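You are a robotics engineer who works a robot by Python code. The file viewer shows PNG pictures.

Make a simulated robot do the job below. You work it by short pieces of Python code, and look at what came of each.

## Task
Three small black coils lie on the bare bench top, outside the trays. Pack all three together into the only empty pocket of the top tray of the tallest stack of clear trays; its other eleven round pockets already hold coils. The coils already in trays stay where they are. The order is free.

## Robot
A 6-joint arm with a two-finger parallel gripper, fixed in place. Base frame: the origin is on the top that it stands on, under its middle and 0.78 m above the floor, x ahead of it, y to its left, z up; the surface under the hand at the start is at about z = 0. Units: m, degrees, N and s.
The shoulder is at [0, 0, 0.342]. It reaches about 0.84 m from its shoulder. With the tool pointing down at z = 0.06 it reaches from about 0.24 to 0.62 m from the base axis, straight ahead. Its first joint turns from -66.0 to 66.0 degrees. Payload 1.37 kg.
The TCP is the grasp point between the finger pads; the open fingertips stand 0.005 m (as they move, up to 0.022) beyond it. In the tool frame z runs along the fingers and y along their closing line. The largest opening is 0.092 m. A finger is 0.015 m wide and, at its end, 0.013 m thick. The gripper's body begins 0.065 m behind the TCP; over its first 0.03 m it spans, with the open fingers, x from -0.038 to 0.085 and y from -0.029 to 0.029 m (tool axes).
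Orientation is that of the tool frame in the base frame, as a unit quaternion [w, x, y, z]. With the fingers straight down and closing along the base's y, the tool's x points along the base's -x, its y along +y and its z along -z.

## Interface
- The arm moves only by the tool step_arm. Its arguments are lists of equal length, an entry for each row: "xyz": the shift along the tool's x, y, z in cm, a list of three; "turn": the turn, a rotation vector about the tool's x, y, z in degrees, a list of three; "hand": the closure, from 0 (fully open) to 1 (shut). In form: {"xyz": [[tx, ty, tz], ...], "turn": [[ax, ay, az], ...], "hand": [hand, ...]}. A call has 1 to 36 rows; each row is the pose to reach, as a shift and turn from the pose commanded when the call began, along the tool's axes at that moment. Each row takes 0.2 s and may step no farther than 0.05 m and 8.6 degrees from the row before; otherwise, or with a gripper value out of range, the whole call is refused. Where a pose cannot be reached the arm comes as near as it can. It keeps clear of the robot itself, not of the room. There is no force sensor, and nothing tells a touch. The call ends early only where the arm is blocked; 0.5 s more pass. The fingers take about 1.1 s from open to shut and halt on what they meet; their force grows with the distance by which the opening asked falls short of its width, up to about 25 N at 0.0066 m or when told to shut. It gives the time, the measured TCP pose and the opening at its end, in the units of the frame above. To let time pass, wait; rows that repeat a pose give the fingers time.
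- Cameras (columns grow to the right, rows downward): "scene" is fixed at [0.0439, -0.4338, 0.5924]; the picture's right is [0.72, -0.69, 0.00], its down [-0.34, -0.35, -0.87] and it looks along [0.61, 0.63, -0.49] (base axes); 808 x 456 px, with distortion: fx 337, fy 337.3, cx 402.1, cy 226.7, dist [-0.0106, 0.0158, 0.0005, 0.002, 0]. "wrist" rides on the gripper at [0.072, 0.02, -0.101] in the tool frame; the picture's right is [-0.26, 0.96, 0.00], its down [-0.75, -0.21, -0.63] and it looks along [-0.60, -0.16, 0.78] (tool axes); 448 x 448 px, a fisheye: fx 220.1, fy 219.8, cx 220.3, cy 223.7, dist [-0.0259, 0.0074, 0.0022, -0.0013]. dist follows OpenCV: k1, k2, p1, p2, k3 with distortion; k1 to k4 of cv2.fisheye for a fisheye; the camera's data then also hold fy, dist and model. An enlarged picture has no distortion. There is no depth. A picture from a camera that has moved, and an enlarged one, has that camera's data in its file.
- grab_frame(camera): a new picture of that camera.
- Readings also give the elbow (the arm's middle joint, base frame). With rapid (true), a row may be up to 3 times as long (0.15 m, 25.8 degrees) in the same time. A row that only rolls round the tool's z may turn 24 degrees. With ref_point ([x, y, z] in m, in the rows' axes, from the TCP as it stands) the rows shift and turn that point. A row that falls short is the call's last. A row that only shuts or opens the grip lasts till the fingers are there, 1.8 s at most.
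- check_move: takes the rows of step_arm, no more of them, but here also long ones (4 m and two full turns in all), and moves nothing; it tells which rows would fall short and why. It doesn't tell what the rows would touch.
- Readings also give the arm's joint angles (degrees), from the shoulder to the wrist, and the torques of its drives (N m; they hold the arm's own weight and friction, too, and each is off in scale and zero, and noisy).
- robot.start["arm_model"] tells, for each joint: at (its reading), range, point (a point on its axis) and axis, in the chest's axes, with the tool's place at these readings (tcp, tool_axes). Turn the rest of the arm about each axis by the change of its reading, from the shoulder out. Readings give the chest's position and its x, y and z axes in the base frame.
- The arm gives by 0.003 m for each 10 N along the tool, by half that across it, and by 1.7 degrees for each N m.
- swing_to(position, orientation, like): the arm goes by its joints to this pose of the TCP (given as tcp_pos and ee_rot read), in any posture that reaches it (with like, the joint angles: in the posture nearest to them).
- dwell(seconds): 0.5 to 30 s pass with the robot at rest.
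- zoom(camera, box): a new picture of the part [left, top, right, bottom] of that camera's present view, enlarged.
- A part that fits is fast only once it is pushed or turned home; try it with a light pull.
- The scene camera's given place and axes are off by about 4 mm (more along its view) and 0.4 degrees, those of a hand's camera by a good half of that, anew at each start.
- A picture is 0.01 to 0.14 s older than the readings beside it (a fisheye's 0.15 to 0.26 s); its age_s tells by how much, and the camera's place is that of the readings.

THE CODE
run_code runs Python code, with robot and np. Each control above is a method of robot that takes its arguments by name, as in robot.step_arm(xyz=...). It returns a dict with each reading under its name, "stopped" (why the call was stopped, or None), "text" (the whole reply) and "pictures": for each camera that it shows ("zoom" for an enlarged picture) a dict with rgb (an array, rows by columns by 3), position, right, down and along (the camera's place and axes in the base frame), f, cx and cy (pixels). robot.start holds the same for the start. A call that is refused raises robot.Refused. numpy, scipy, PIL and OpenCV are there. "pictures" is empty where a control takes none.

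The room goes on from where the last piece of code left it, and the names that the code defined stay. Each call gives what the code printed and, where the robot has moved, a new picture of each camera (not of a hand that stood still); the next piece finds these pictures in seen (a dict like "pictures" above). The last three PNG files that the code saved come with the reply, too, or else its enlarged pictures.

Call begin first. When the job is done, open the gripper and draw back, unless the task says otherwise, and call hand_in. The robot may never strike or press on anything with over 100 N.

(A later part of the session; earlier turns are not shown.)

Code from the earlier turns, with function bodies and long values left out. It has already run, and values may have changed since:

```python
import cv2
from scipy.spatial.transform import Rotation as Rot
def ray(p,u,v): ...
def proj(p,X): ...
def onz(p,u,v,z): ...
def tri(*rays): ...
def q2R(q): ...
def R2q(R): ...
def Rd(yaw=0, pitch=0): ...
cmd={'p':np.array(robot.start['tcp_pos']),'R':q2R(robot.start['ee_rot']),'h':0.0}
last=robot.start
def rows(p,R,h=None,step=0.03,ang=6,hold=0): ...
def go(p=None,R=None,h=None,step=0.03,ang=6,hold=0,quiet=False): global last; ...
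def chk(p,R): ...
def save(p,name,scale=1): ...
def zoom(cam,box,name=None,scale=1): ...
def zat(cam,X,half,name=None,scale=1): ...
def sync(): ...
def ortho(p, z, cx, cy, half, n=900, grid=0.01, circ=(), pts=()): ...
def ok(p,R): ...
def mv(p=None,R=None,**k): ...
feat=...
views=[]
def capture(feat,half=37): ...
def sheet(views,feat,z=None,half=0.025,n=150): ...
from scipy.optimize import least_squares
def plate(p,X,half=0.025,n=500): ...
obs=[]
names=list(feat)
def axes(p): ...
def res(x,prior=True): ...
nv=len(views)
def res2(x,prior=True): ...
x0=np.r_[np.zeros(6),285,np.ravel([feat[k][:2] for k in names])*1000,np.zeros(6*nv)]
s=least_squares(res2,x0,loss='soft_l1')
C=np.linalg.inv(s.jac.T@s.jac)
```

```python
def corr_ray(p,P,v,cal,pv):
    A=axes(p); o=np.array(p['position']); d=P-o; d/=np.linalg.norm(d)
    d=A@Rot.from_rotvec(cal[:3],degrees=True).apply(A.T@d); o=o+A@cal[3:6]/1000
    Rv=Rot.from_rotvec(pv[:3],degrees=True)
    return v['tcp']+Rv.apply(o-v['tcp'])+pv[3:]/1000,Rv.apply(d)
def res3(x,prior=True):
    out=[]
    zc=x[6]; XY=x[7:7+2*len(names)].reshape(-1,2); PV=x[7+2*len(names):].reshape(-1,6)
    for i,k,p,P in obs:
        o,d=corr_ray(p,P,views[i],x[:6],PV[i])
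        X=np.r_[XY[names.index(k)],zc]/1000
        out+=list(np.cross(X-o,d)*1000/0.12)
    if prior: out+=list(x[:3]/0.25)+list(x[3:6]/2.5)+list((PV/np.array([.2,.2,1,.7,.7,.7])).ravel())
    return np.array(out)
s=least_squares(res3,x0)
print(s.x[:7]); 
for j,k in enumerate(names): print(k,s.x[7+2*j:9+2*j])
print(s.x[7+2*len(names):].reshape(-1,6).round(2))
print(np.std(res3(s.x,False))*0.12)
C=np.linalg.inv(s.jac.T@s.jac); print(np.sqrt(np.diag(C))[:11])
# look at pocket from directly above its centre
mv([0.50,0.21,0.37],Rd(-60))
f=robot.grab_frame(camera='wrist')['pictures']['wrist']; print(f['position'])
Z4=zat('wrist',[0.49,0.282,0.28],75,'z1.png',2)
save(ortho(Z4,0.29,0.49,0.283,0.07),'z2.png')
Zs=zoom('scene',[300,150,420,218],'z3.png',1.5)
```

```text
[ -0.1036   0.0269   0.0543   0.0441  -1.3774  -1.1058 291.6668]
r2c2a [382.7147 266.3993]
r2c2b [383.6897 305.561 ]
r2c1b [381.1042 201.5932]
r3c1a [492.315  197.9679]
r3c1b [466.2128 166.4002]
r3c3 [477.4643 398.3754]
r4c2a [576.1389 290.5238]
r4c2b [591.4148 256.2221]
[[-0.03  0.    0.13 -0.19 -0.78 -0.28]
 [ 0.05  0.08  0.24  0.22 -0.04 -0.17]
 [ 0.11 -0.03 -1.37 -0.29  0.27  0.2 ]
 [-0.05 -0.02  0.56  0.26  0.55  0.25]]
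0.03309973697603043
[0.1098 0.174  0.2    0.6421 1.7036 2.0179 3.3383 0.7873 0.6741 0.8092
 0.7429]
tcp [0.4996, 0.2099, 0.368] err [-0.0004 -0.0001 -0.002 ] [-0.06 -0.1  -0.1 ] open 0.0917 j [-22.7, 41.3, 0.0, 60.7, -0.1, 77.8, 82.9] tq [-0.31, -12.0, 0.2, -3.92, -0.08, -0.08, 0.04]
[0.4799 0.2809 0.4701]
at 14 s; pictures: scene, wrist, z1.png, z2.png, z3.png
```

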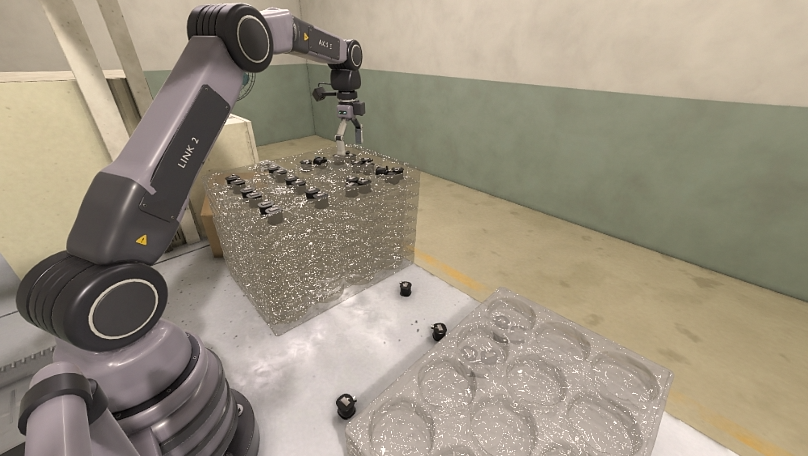

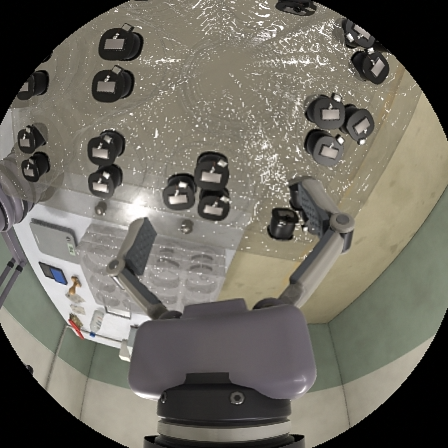

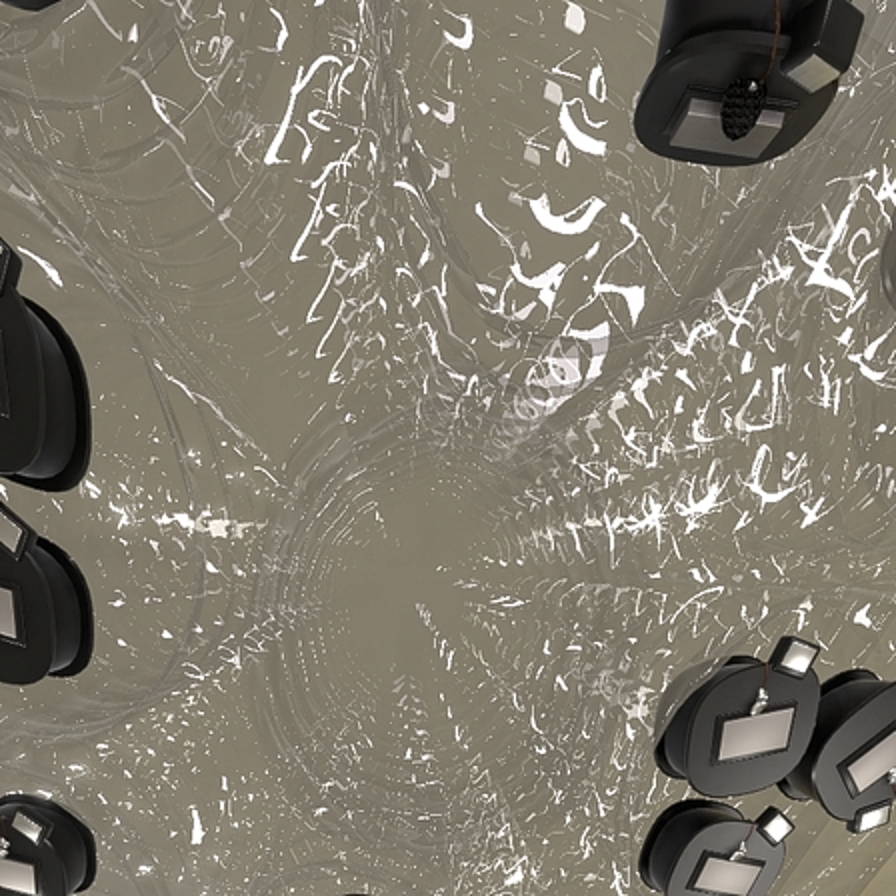

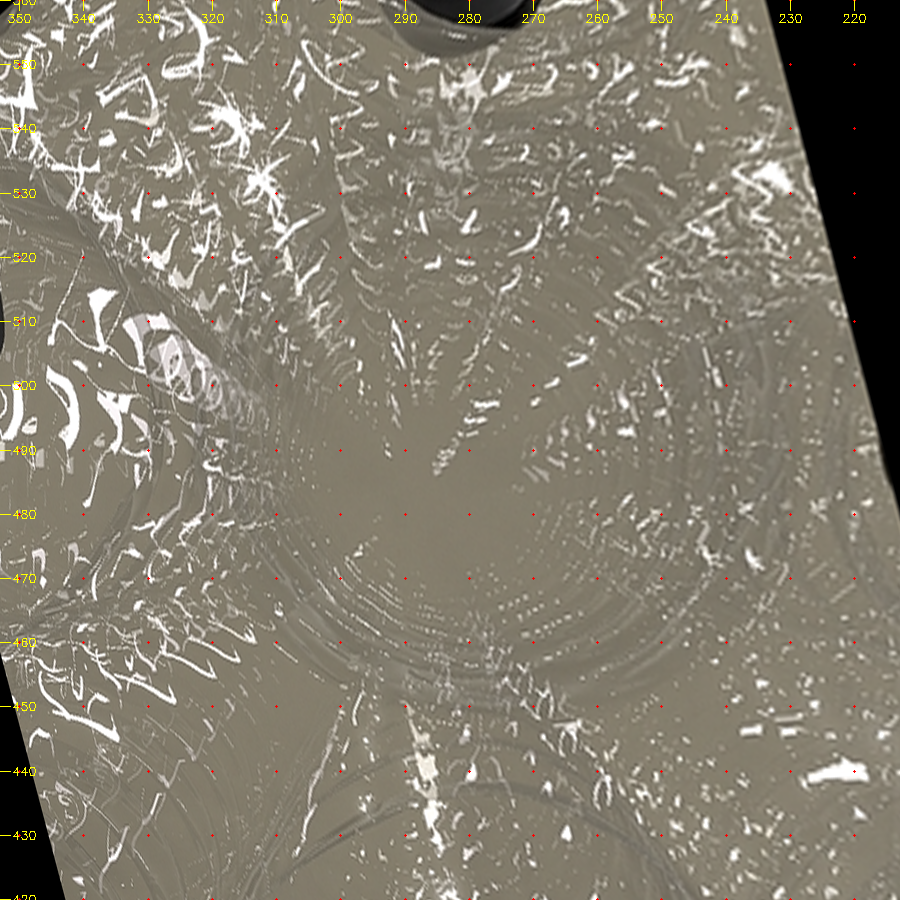

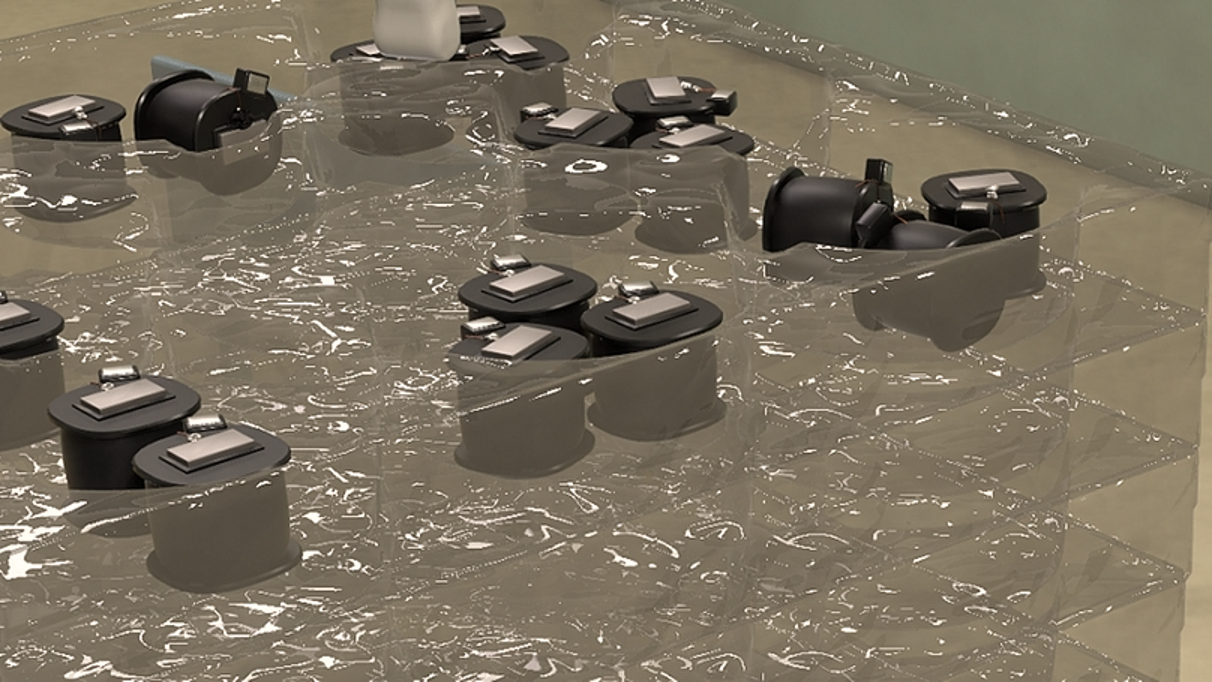

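```python
CAL=s.x[:6].copy(); ZC=s.x[6]/1000
ANC={k:np.r_[s.x[7+2*j:9+2*j]/1000,ZC] for j,k in enumerate(names)}
def corrected(p,v,pv):
    A=axes(p); q=dict(p); Rv=Rot.from_rotvec(pv[:3],degrees=True)
    o=np.array(p['position'])+A@CAL[3:6]/1000
    q['position']=v['tcp']+Rv.apply(o-v['tcp'])+pv[3:]/1000
    B=Rv.as_matrix()@A@Rot.from_rotvec(CAL[:3],degrees=True).as_matrix()
    q['right'],q['down'],q['along']=B.T
    return q
def register(v):
    ob=[]
    for k,p in v['z'].items():
        r=plate(p,ANC[k])
        if r is not None and r[0]<2.0: ob.append((k,p,r[1]))
    def f(pv):
        out=[]
        for k,p,P in ob:
            o,d=corr_ray(p,P,v,CAL,pv); out+=list(np.cross(ANC[k]-o,d)*1000/0.15)
        return np.r_[out,pv/np.array([.2,.2,1,.7,.7,.7])]
    s=least_squares(f,np.zeros(6),loss='soft_l1'); v['pv']=s.x
    print('reg',len(ob),s.x.round(2))
    return s.x
PC=np.array([0.489,0.283,0.286])
pviews=[]
def pocket_view():
    v=capture(ANC); register(v)
    f=v['full']; th=np.linspace(0,2*np.pi,24)
    uv=proj(f,PC+0.062*np.stack([np.cos(th),np.sin(th),0*th],1))
    lo=uv.min(0);hi=uv.max(0);c=(lo+hi)/2;h=max(hi-lo)/2
    c=np.clip(c,h,448-h)
    v['pk']=corrected(zoom('wrist',[c[0]-h,c[1]-h,c[0]+h,c[1]+h]),v,v['pv'])
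    pviews.append(v)
pocket_view()
for p,y in [([0.50,0.29,0.37],-90),([0.49,0.31,0.38],-45),([0.46,0.32,0.38],0),([0.44,0.25,0.38],0),([0.47,0.25,0.37],45),([0.49,0.28,0.37],90),([0.50,0.28,0.37],135),([0.50,0.28,0.37],20)]:
    mv(p,Rd(y),quiet=True); pocket_view()
def stack(z,half=0.062,n=700,mode='med'):
    ims=[]
    for v in pviews:
        g=cv2.cvtColor(ortho(v['pk'],z,PC[0],PC[1],half,n,grid=0),cv2.COLOR_RGB2GRAY).astype(np.float32)
        m=np.median(g); g=g-m; g[np.abs(g)>14]=np.nan; ims.append(g)
    a=np.nanmean(ims,0); a=np.nan_to_num(a)
    return np.clip(128+a*18,0,255).astype(np.uint8)
import warnings; warnings.simplefilter('ignore')
save(np.vstack([np.hstack([stack(z,n=450) for z in zs]) for zs in [(0.29,0.286,0.282),(0.266,0.262,0.258)]]),'z1.png')
```

```text
reg 3 [ 0.18 -0.04  0.35 -3.22  5.63  2.11]
reg 6 [ 0.06  0.12  1.35  1.32 -1.67 -0.23]
reg 6 [ 0.08  0.13 -0.5   0.99  1.33 -0.42]
reg 8 [ 0.    0.04 -0.23  0.93  1.28 -1.12]
reg 8 [ 0.11  0.08  0.13  0.79  0.12 -0.15]
reg 7 [-0.   -0.05 -2.82  0.04 -1.92 -0.86]
reg 6 [ 0.   -0.04 -2.95  2.37 -1.63  0.44]
reg 7 [ 0.05  0.   -2.48  2.99  0.15 -0.57]
reg 5 [ 0.   -0.01  3.51  1.51 -0.41 -1.03]
at 31 s; pictures: scene, wrist, z1.png
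```

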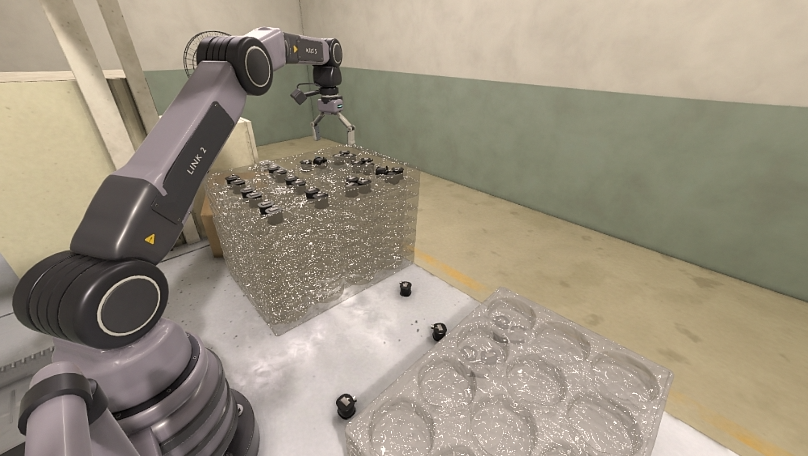

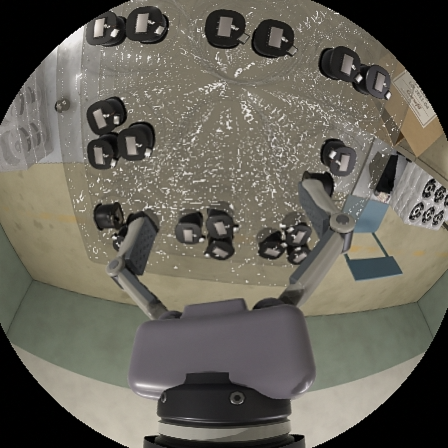

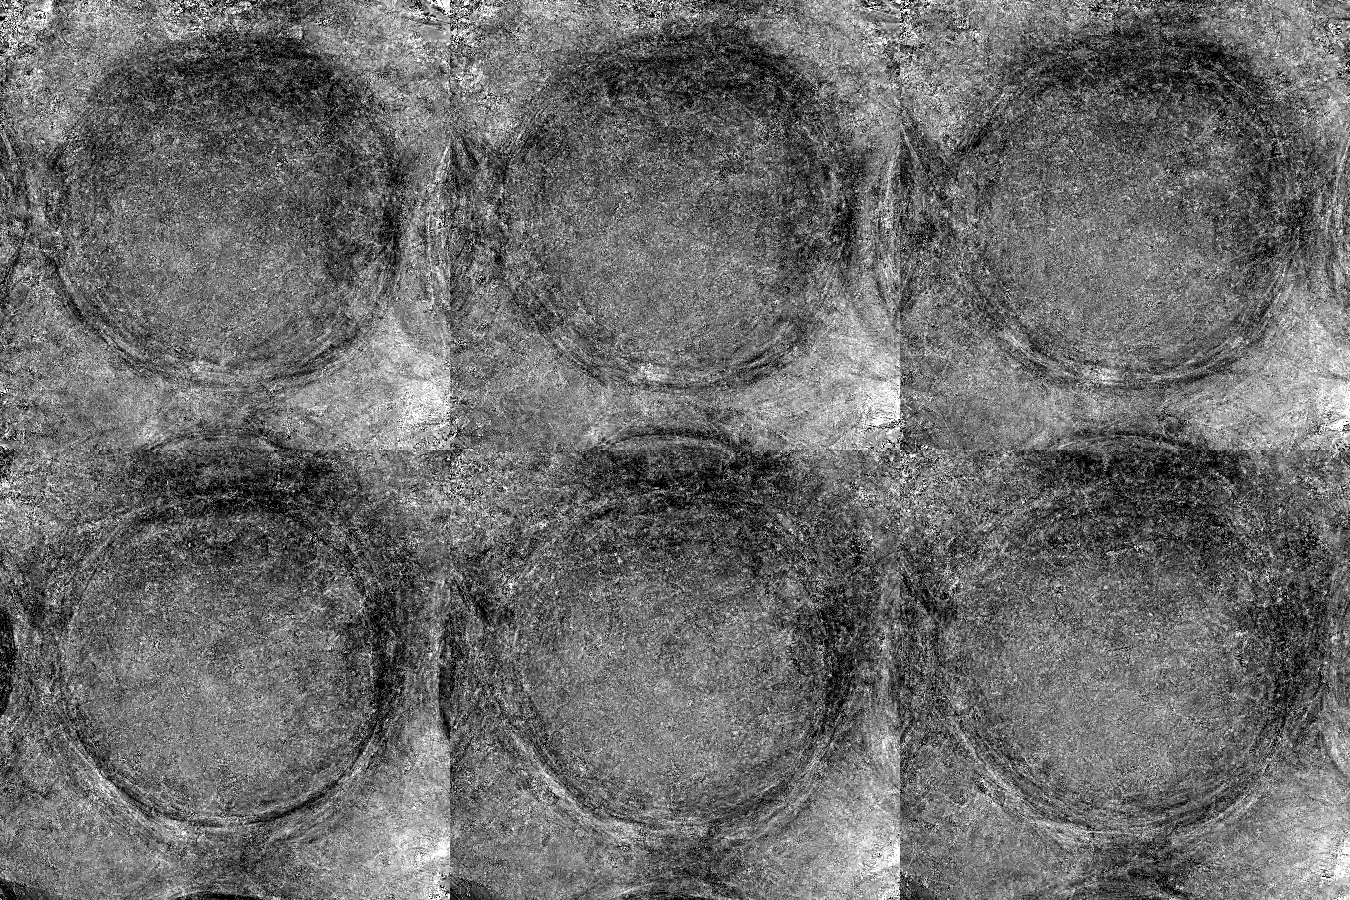

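```python
def settle(t=0.6):
    global last
    last=robot.dwell(seconds=t); return last
views=[]
for p,y in [([0.50,0.28,0.37],20),([0.50,0.28,0.37],135),([0.49,0.28,0.37],85),([0.45,0.24,0.38],45),([0.41,0.27,0.36],0),([0.47,0.32,0.43],0),([0.49,0.31,0.35],-45),([0.50,0.27,0.37],-90),([0.50,0.22,0.36],-60)]:
    mv(p,Rd(y),quiet=True); settle()
    v=capture(ANC); f=v['full']; th=np.linspace(0,2*np.pi,24)
    uv=proj(f,PC+0.062*np.stack([np.cos(th),np.sin(th),0*th],1))
    lo=uv.min(0);hi=uv.max(0);c=(lo+hi)/2;h=max(hi-lo)/2
    c=np.clip(c,h,448-h)
    v['pk0']=zoom('wrist',[c[0]-h,c[1]-h,c[0]+h,c[1]+h]); views.append(v)
obs=[]
for i,v in enumerate(views):
    for k,p in v['z'].items():
        r=plate(p,ANC[k])
        if r is not None and r[0]<2.3: obs.append((i,k,p,r[1]))
nv=len(views)
def res3(x,prior=True):
    out=[]
    zc=x[6]; XY=x[7:7+2*len(names)].reshape(-1,2); PV=x[7+2*len(names):].reshape(-1,6)
    for i,k,p,P in obs:
        o,d=corr_ray(p,P,views[i],x[:6],PV[i])
        X=np.r_[XY[names.index(k)],zc]/1000
        out+=list(np.cross(X-o,d)*1000/0.12)
    if prior: out+=list(x[:3]/0.25)+list(x[3:6]/2.5)+list((PV/np.array([.12,.12,.2,.7,.7,.7])).ravel())
    return np.array(out)
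x0=np.r_[np.zeros(6),290,np.ravel([ANC[k][:2] for k in names])*1000,np.zeros(6*nv)]
s=least_squares(res3,x0,loss='soft_l1')
print(len(obs),s.x[:7]); 
for j,k in enumerate(names): print(k,s.x[7+2*j:9+2*j])
print(s.x[7+2*len(names):].reshape(-1,6).round(2))
print(np.std(res3(s.x,False))*0.12)
C=np.linalg.inv(s.jac.T@s.jac); print(np.sqrt(np.diag(C))[:11])
CAL=s.x[:6].copy(); ZC=s.x[6]/1000
ANC={k:np.r_[s.x[7+2*j:9+2*j]/1000,ZC] for j,k in enumerate(names)}
for v,pv in zip(views,s.x[7+2*len(names):].reshape(-1,6)): v['pv']=pv; v['pk']=corrected(v['pk0'],v,pv)
pviews=views
save(np.vstack([np.hstack([stack(z,n=450) for z in zs]) for zs in [(0.294,0.290,0.286),(0.270,0.266,0.262)]]),'z1.png')
```

```text
58 [ -0.1052  -0.0237  -0.0248  -0.9267  -0.113   -0.0715 297.6507]
r2c2a [383.8116 266.2503]
r2c2b [384.8249 304.1751]
r2c1b [382.0863 203.4223]
r3c1a [489.8688 199.6148]
r3c1b [464.3937 169.0668]
r3c3 [475.7699 393.7647]
r4c2a [571.3165 289.1485]
r4c2b [586.1199 255.9132]
[[ 0.02 -0.01  0.07  0.44  0.38 -0.13]
 [-0.01 -0.   -0.07  0.46 -0.01 -0.01]
 [-0.04 -0.04  0.05 -0.54 -0.08 -0.93]
 [ 0.01  0.01 -0.02 -0.5  -0.19 -0.8 ]
 [ 0.01  0.   -0.04  0.25 -0.3   0.77]
 [-0.04  0.01 -0.04  1.44 -0.04  0.25]
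 [-0.07 -0.18 -0.   -0.61  0.32  0.46]
 [ 0.03  0.08 -0.04 -0.11 -0.49  0.43]
 [ 0.08 -0.05  0.12 -0.24  0.43 -0.32]]
0.05402265119196984
[0.056  0.1451 0.1727 0.4808 1.6331 1.9895 2.7274 0.6586 0.4866 0.6682
 0.5155]
at 54 s; pictures: scene, wrist, z1.png
```

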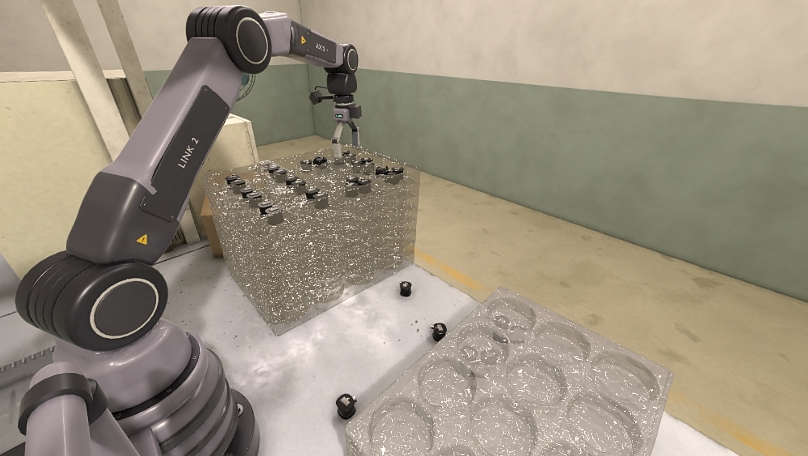

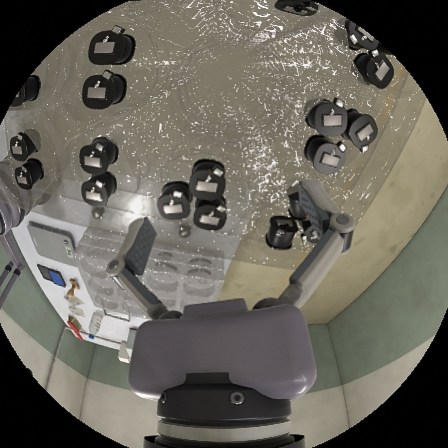

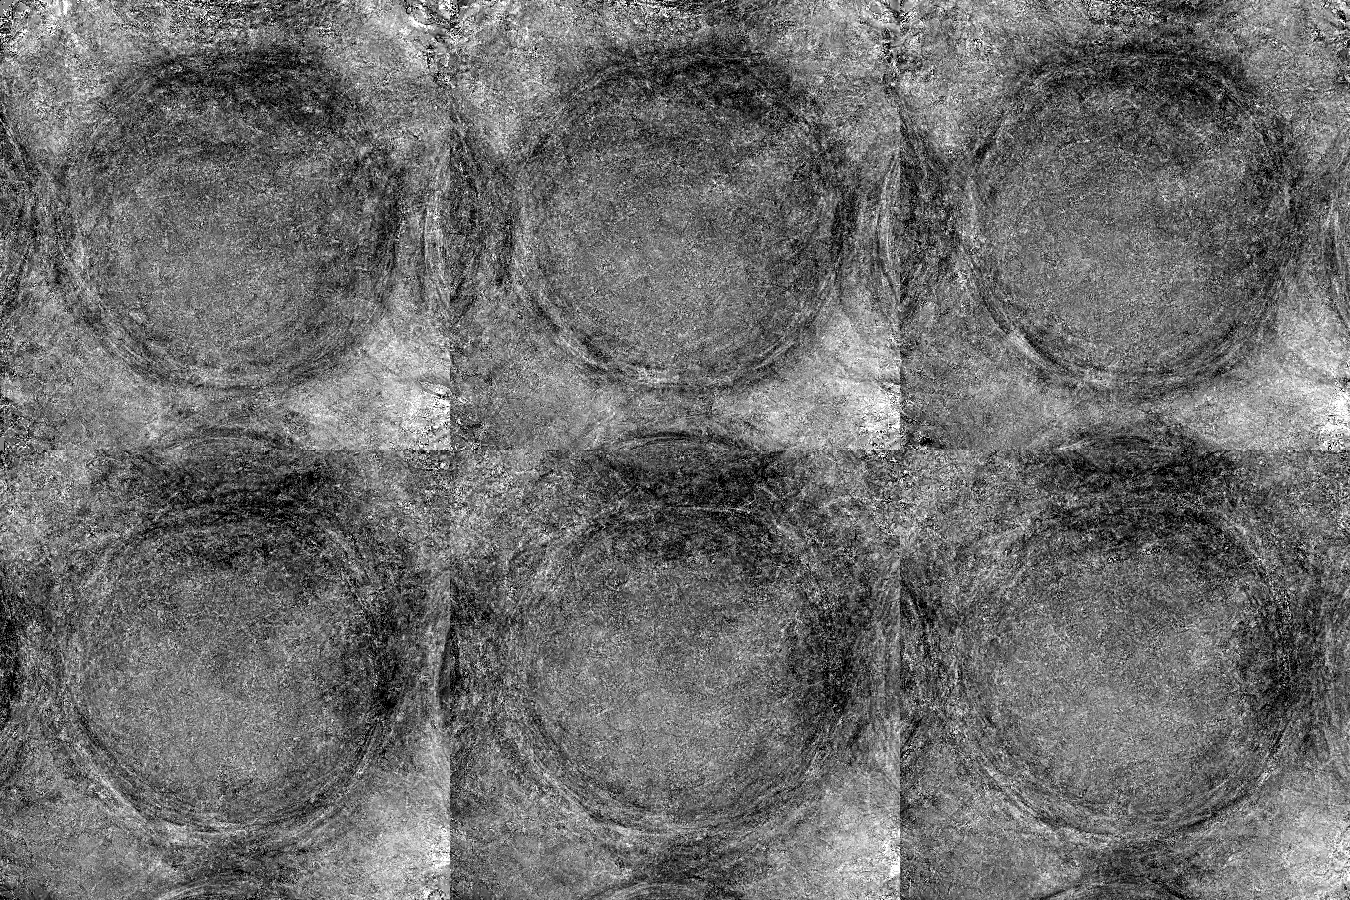

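```python
def stackf(z,half=0.062,n=620):
    ims=[]
    for v in pviews:
        g=cv2.cvtColor(ortho(v['pk'],z,PC[0],PC[1],half,n,grid=0),cv2.COLOR_RGB2GRAY).astype(np.float32)
        m=np.median(g); g=g-m; g[np.abs(g)>14]=np.nan; ims.append(g)
    return np.nan_to_num(np.nanmean(ims,0))
from scipy.ndimage import map_coordinates,gaussian_filter,gaussian_filter1d
th=np.linspace(0,2*np.pi,360,endpoint=False); rr=np.arange(36,54,0.2)
out={}
for z in np.arange(0.266,0.302,0.002):
    a=stackf(z); a=gaussian_filter(a,1.2)-gaussian_filter(a,6)
    best=[]
    for dx in np.arange(-2,5,0.5):
        for dy in np.arange(-3,3.1,0.5):
            X=dx+rr[:,None]*np.cos(th);Y=dy+rr[:,None]*np.sin(th)
            pr=map_coordinates(a,[(62-X)/124*619,(62-Y)/124*619],order=1).mean(1)
            i=np.abs(pr).argmax(); best.append((abs(pr[i]),pr[i],dx,dy,rr[i]))
    print(round(z,3),np.round(max(best),2))
save(np.vstack([np.hstack([stack(z,n=450) for z in zs]) for zs in [(0.299,0.296,0.293),(0.276,0.274,0.272)]]),'z1.png')
```

```text
0.266 [ 0.35 -0.35  0.    1.   43.4 ]
0.268 [ 0.31  0.31  1.5  -0.5  46.  ]
0.27 [ 0.36 -0.36  1.    0.5  43.8 ]
0.272 [ 0.61 -0.61  0.5  -1.   43.  ]
0.274 [ 0.84 -0.84  0.5  -0.5  43.  ]
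0.276 [ 0.7 -0.7  0.5 -0.5 42.8]
0.278 [ 0.47 -0.47  0.5  -0.5  42.4 ]
0.28 [ 0.44 -0.44  1.   -1.5  42.6 ]
0.282 [ 0.41 -0.41  0.5  -1.   41.8 ]
0.284 [ 0.37 -0.37  1.5   1.5  42.  ]
0.286 [ 0.34  0.34  1.    1.5  44.4 ]
0.288 [ 0.37  0.37  0.5  -1.5  43.  ]
0.29 [ 0.35 -0.35  1.   -1.5  47.  ]
0.292 [ 0.41 -0.41  1.    0.   47.  ]
0.294 [ 0.36 -0.36  1.5   1.   46.2 ]
0.296 [ 0.42 -0.42  1.   -1.   47.  ]
0.298 [ 0.54 -0.54  0.5  -1.   47.  ]
0.3 [ 0.52 -0.52  0.5  -1.   47.  ]
at 54 s; pictures: z1.png
```

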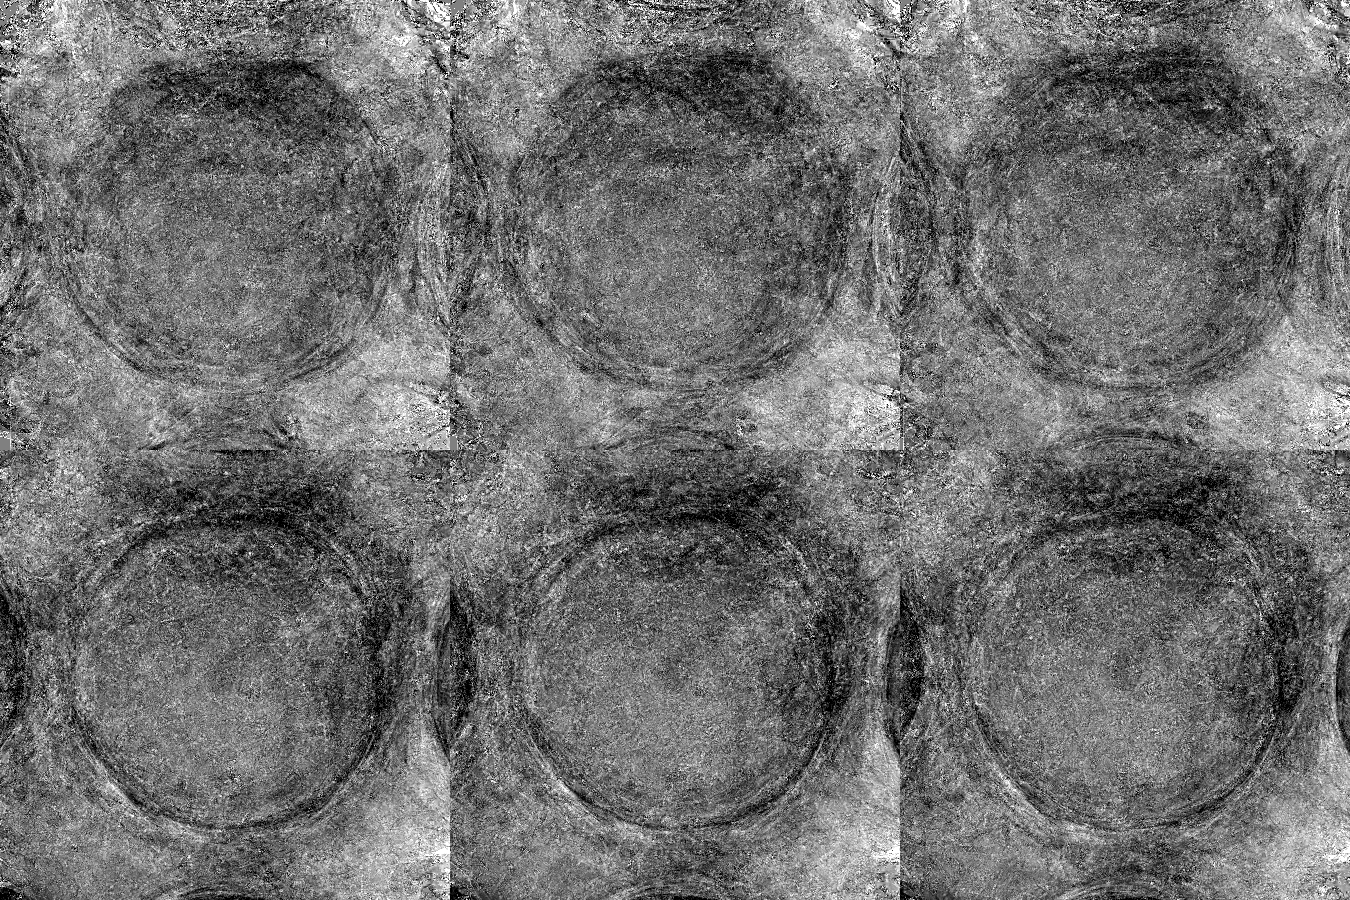

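```python
PC=np.array([0.4895,0.2823,0.298])
mv([0.48,0.20,0.40],Rd(-30),quiet=True)
mv([0.45,-0.03,0.40],Rd(0),quiet=True)
mv([0.45,-0.03,0.20],Rd(0)); settle()
BF={'A':np.array([0.5286,0.0598,0.028]),'B':np.array([0.4812,-0.0971,0.028]),'C':np.array([0.2274,-0.0976,0.028])}
bv=[capture(BF)]
mv([0.33,-0.03,0.20],Rd(0)); settle(); bv.append(capture(BF))
save(sheet(bv,BF,half=0.035,n=400),'z1.png')
save(ortho(bv[0]['full'],0.0,0.42,-0.03,0.26,grid=0.02),'z2.png')
```

```text
tcp [0.4479, -0.0306, 0.1991] err [-0.0021 -0.0006 -0.0009] [-0.11 -0.23 -0.23] open 0.0917 j [3.8, 39.7, 0.0, 102.6, -0.2, 37.5, -3.5] tq [0.18, -10.79, 0.09, -2.46, 0.01, -0.01, 0.04]
!! clock: 60.6
tcp_pos: [0.3244, -0.0282, 0.1997]
ee_rot: [0.003, 0.002, 1.0, -0.001]
opening: 0.0917
joint angles: [5.0, 27.8, 0.0, 130.7, -0.3, 21.2, -4.5]
joint torques: [0.44, -7.45, 0.17, -2.12, -0.05, 0.08, 0.06]
elbow: [0.1926, -0.0169, 0.6439]
joints allow a turn about the tool's z of: [170.0, -170.0]
chest position: [0.0001, 0.0004, 0.3427]
chest axes: [[1.0, 0.0, 0.0], [0.0, 1.0, 0.0], [0.0, 0.0, 1.0]]
tcp [0.3244, -0.0282, 0.1997] err [-0.0056  0.0018 -0.0003] [-0.11 -0.34 -0.23] open 0.0917 j [5.0, 27.8, 0.0, 130.7, -0.3, 21.2, -4.5] tq [0.44, -7.45, 0.17, -2.12, -0.05, 0.08, 0.06]
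at 61 s; pictures: scene, wrist, z1.png, z2.png
```

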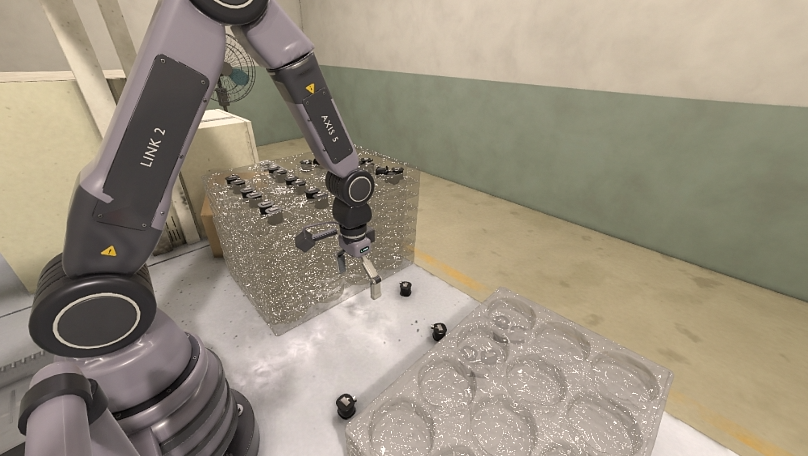

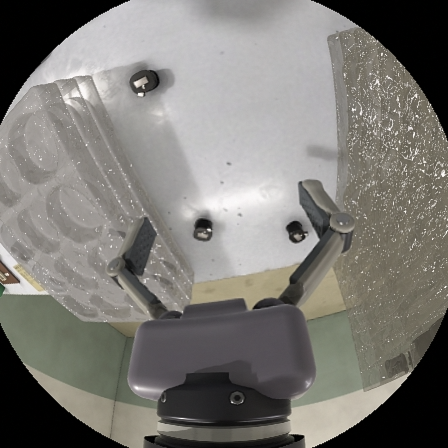

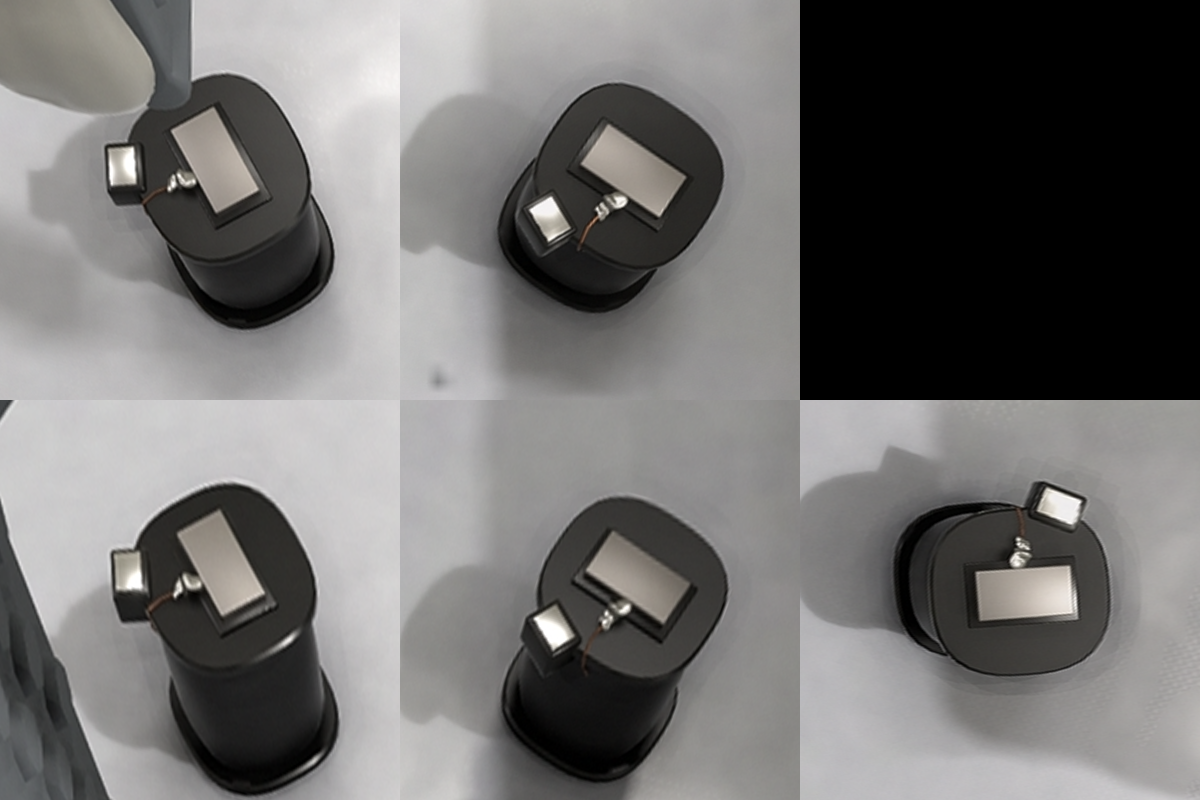

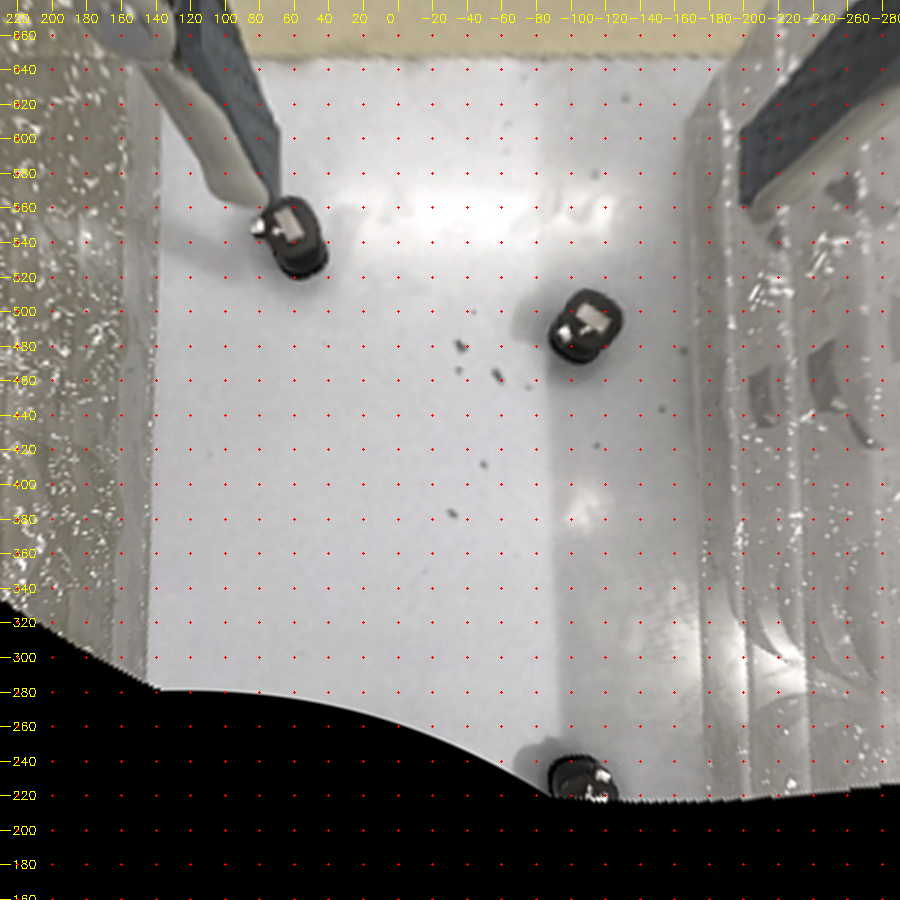

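```python
print(last['tcp_pos'],cmd['p'])
def cz(v,k): return corrected(v['z'][k],v,np.zeros(6))
def coil_pose(vs,k,X):
    rays=[]
    for v in vs:
        if k in v['z']:
            p=cz(v,k); r=plate(p,X); print(k,round(r[0],1),r[1],np.round(r[2:],1))
            if r[0]<3:
                d=r[1]-p['position']; rays.append((p['position'],d/np.linalg.norm(d)))
    if len(rays)>1: print(tri(*rays))
for k in BF: coil_pose(bv,k,BF[k])
fz={}
for h in (0.4,0.55,0.65):
    go(h=h,hold=2); settle(); print(h,last['opening'],last['tcp_pos'])
    fz[h]=(zoom('wrist',[160,130,320,290]),dict(last))
save(np.hstack([fz[h][0]['rgb'] for h in fz]),'z1.png')
save(fz[0.65][0],'z2.png',2)
Zs=zat('scene',np.array(last['tcp_pos'])+[0,0,0.03],45,'z3.png',1.5)
```

```text
[0.3259, -0.0282, 0.1996] [ 0.33 -0.03  0.2 ]
A 2.4 [0.5357 0.0561 0.028 ] [16.7  8.8 29.4]
A 1.9 [0.5354 0.0552 0.028 ] [16.8  9.  28.8]
(array([0.5359, 0.0557, 0.0276]), [0.0004362308603552324, 0.0004362308603552547])
B 2.5 [ 0.4865 -0.1042  0.028 ] [16.8  8.7 55.1]
B 3.0 [ 0.4856 -0.105   0.028 ] [16.5  8.5 55.4]
(array([ 0.4876, -0.1054,  0.0255]), [0.0004004112123618964, 0.0004004112123619056])
C 1.9 [ 0.2287 -0.1036  0.028 ] [ 17.3   8.6 -86.6]
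!! clock: 62.6
tcp_pos: [0.3259, -0.0282, 0.1995]
ee_rot: [0.002, 0.002, 1.0, -0.001]
opening: 0.0549
joint angles: [5.0, 27.9, 0.0, 130.5, -0.3, 21.5, -4.5]
joint torques: [0.07, -7.78, 0.21, -1.89, 0.02, 0.02, 0.06]
elbow: [0.1923, -0.0171, 0.6446]
joints allow a turn about the tool's z of: [170.0, -170.0]
chest position: [0.0001, 0.0004, 0.3427]
chest axes: [[1.0, 0.0, 0.0], [0.0, 1.0, 0.0], [0.0, 0.0, 1.0]]
tcp [0.3259, -0.0282, 0.1995] err [-0.0041  0.0018 -0.0005] [-0.11 -0.23 -0.23] open 0.0549 j [5.0, 27.9, 0.0, 130.5, -0.3, 21.5, -4.5] tq [0.07, -7.78, 0.21, -1.89, 0.02, 0.02, 0.06]
0.4 0.0549 [0.3259, -0.0282, 0.1995]
!! clock: 64.4
tcp_pos: [0.3259, -0.0282, 0.1995]
ee_rot: [0.002, 0.002, 1.0, -0.001]
opening: 0.0408
joint angles: [5.0, 27.9, 0.0, 130.5, -0.3, 21.5, -4.5]
joint torques: [0.14, -7.86, 0.24, -1.71, -0.02, 0.0, 0.06]
elbow: [0.1923, -0.0171, 0.6446]
joints allow a turn about the tool's z of: [170.0, -170.0]
chest position: [0.0001, 0.0004, 0.3427]
chest axes: [[1.0, 0.0, 0.0], [0.0, 1.0, 0.0], [0.0, 0.0, 1.0]]
tcp [0.3259, -0.0282, 0.1995] err [-0.0041  0.0018 -0.0005] [-0.11 -0.23 -0.23] open 0.0408 j [5.0, 27.9, 0.0, 130.5, -0.3, 21.5, -4.5] tq [0.14, -7.86, 0.24, -1.71, -0.02, 0.0, 0.06]
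0.55 0.0408 [0.3259, -0.0282, 0.1995]
!! clock: 66.0
tcp_pos: [0.3259, -0.0282, 0.1995]
ee_rot: [0.002, 0.002, 1.0, -0.001]
opening: 0.0322
joint angles: [5.0, 27.9, 0.0, 130.5, -0.3, 21.5, -4.5]
joint torques: [0.2, -7.79, 0.16, -1.82, 0.02, 0.03, 0.03]
elbow: [0.1923, -0.0171, 0.6446]
joints allow a turn about the tool's z of: [170.0, -170.0]
chest position: [0.0001, 0.0004, 0.3427]
chest axes: [[1.0, 0.0, 0.0], [0.0, 1.0, 0.0], [0.0, 0.0, 1.0]]
tcp [0.3259, -0.0282, 0.1995] err [-0.0041  0.0018 -0.0005] [-0.11 -0.23 -0.23] open 0.0322 j [5.0, 27.9, 0.0, 130.5, -0.3, 21.5, -4.5] tq [0.2, -7.79, 0.16, -1.82, 0.02, 0.03, 0.03]
0.65 0.0322 [0.3259, -0.0282, 0.1995]
at 67 s; pictures: scene, wrist, z1.png, z2.png, z3.png
```

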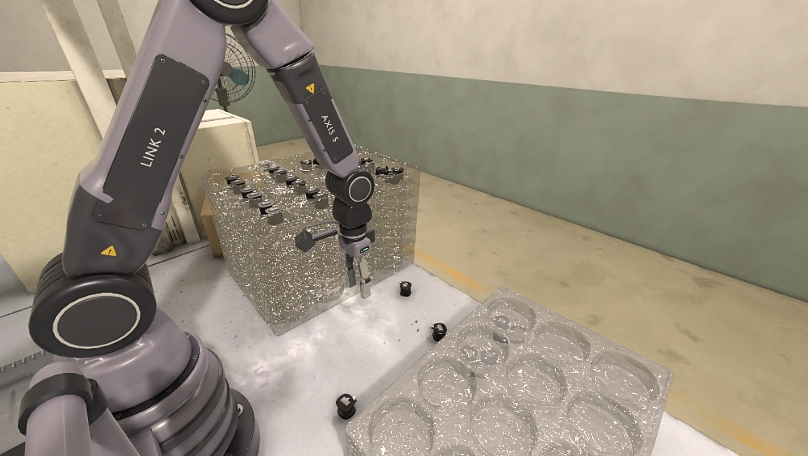

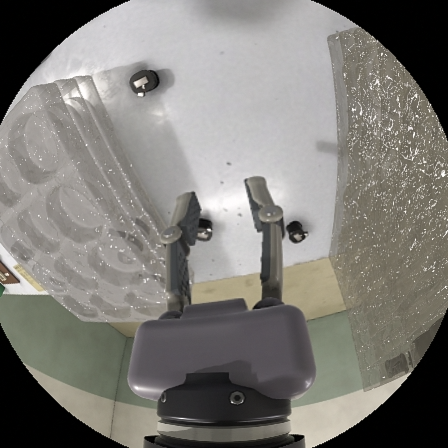

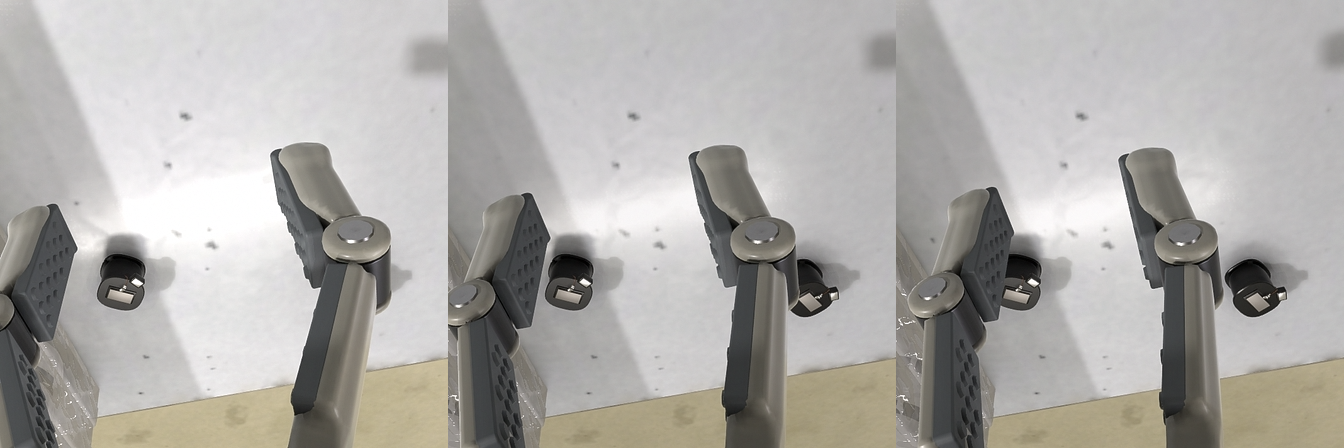

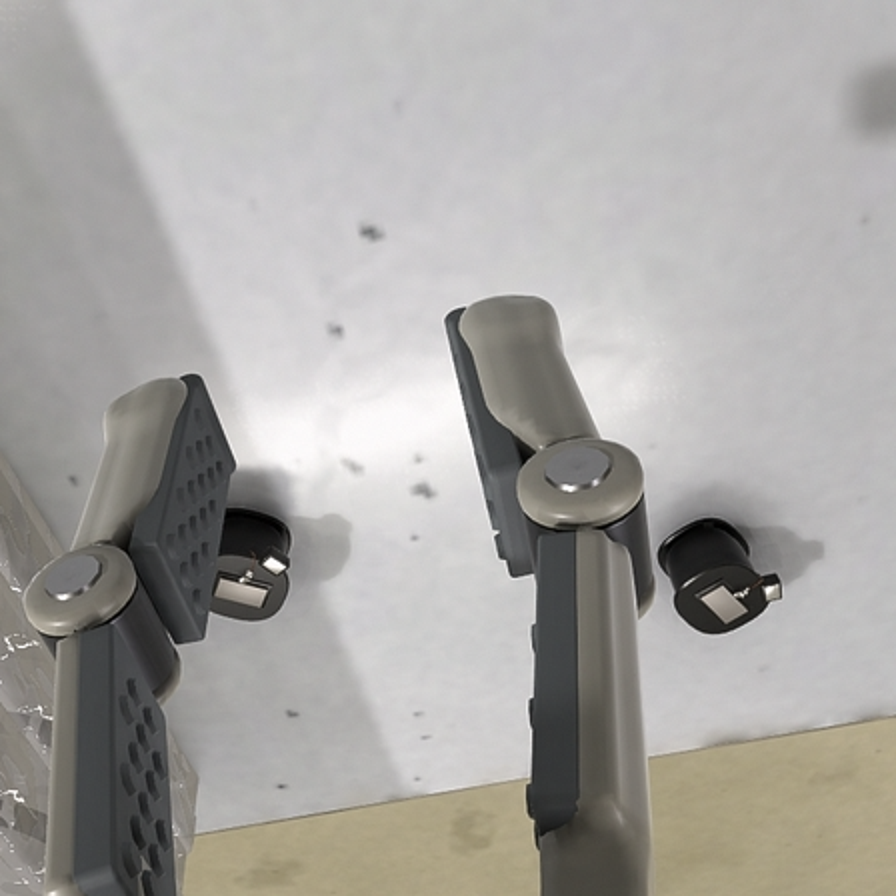

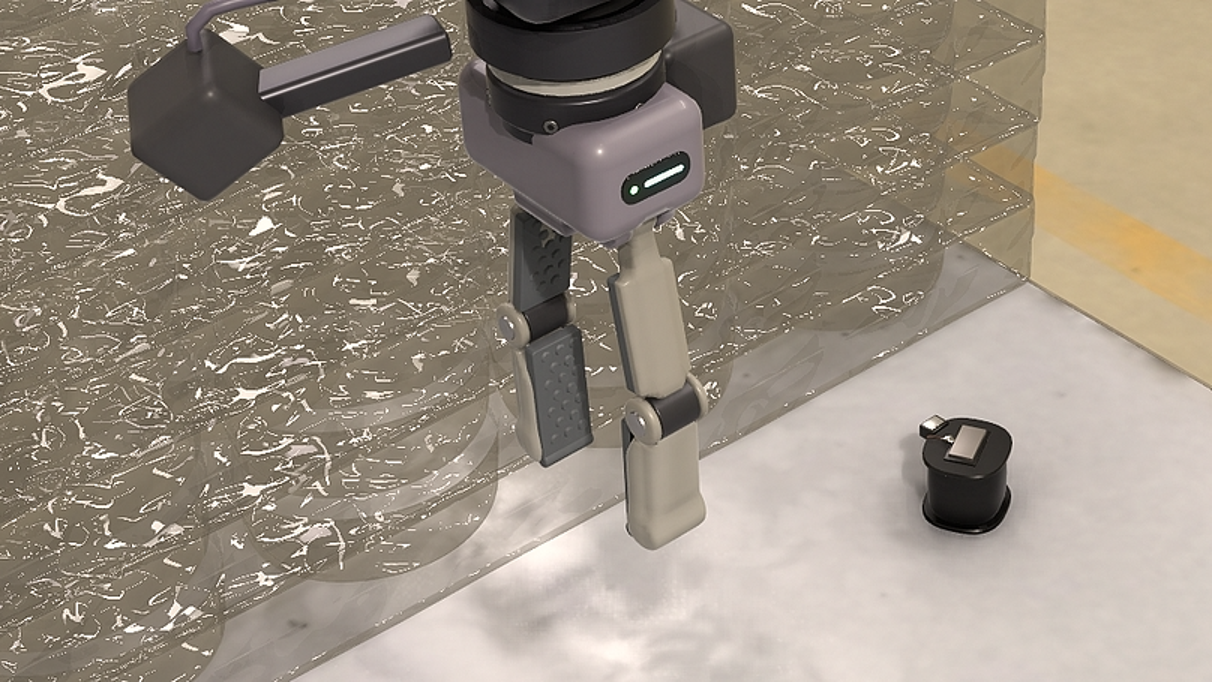

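```python
p,l=fz[0.65]; Rt=q2R(l['ee_rot']); T=np.array(l['tcp_pos'])
p=corrected(p,{'tcp':T},np.zeros(6))
def tray_(p,u,v):
    o,d=ray(p,u,v); return Rt.inv().apply(o-T),Rt.inv().apply(d)
for n,(u,v) in {'tipL+':(198,374),'tipL-':(236,466),'baseL-':(206,640),'baseL+':(155,545),'tipR+':(445,316),'outer R':(553,305),'outer L':(104,420)}.items():
    o,d=tray_(p,u/2,v/2)
    y=-0.0161 if 'L' in n else 0.0161
    print(n,'y-plane',o+d*(y-o[1])/d[1],'x+',o+d*(0.0075-o[0])/d[0],'x-',o+d*(-0.0075-o[0])/d[0], 'x+.01',o+d*(0.01-o[0])/d[0])
for n,(u,v),y in [('far pad -x',(546,465),0.0161),('far pad +x',(592,444),0.0161)]:
    o,d=tray_(Zs,u/1.5,v/1.5); print(n,o+d*(y-o[1])/d[1])
v=bv[1]; save(ortho(cz(v,'C'),0.026,0.2287,-0.1040,0.025,grid=0.005),'z1.png')
```

```text
tipL+ y-plane [ 0.0082 -0.0161  0.0169] x+ [ 0.0075 -0.0165  0.0183] x- [-0.0075 -0.0246  0.0466] x+.01 [ 0.01   -0.0151  0.0136]
tipL- y-plane [-0.0071 -0.0161  0.0176] x+ [ 0.0075 -0.0097 -0.0048] x- [-0.0075 -0.0163  0.0181] x+.01 [ 0.01   -0.0086 -0.0086]
baseL- y-plane [-0.0045 -0.0161 -0.0188] x+ [ 0.0075 -0.0107 -0.032 ] x- [-0.0075 -0.0175 -0.0155] x+.01 [ 0.01   -0.0096 -0.0347]
baseL+ y-plane [ 0.0105 -0.0161 -0.0201] x+ [ 0.0075 -0.0178 -0.016 ] x- [-0.0075 -0.0263  0.0042] x+.01 [ 0.01   -0.0164 -0.0194]
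tipR+ y-plane [0.0128 0.0161 0.0079] x+ [0.0075 0.0159 0.0178] x- [-0.0075  0.0154  0.046 ] x+.01 [0.01   0.016  0.0131]
outer R y-plane [ 0.0846  0.0161 -0.1265] x+ [0.0075 0.0287 0.0142] x- [-0.0075  0.0311  0.0415] x+.01 [0.01   0.0283 0.0096]
outer L y-plane [ 0.0244 -0.0161 -0.0181] x+ [ 0.0075 -0.0285  0.0123] x- [-0.0075 -0.0394  0.0392] x+.01 [ 0.01   -0.0266  0.0078]
far pad -x [0.0111 0.0161 0.0105]
far pad +x [-0.0029  0.0161  0.0117]
at 67 s; pictures: z1.png
```

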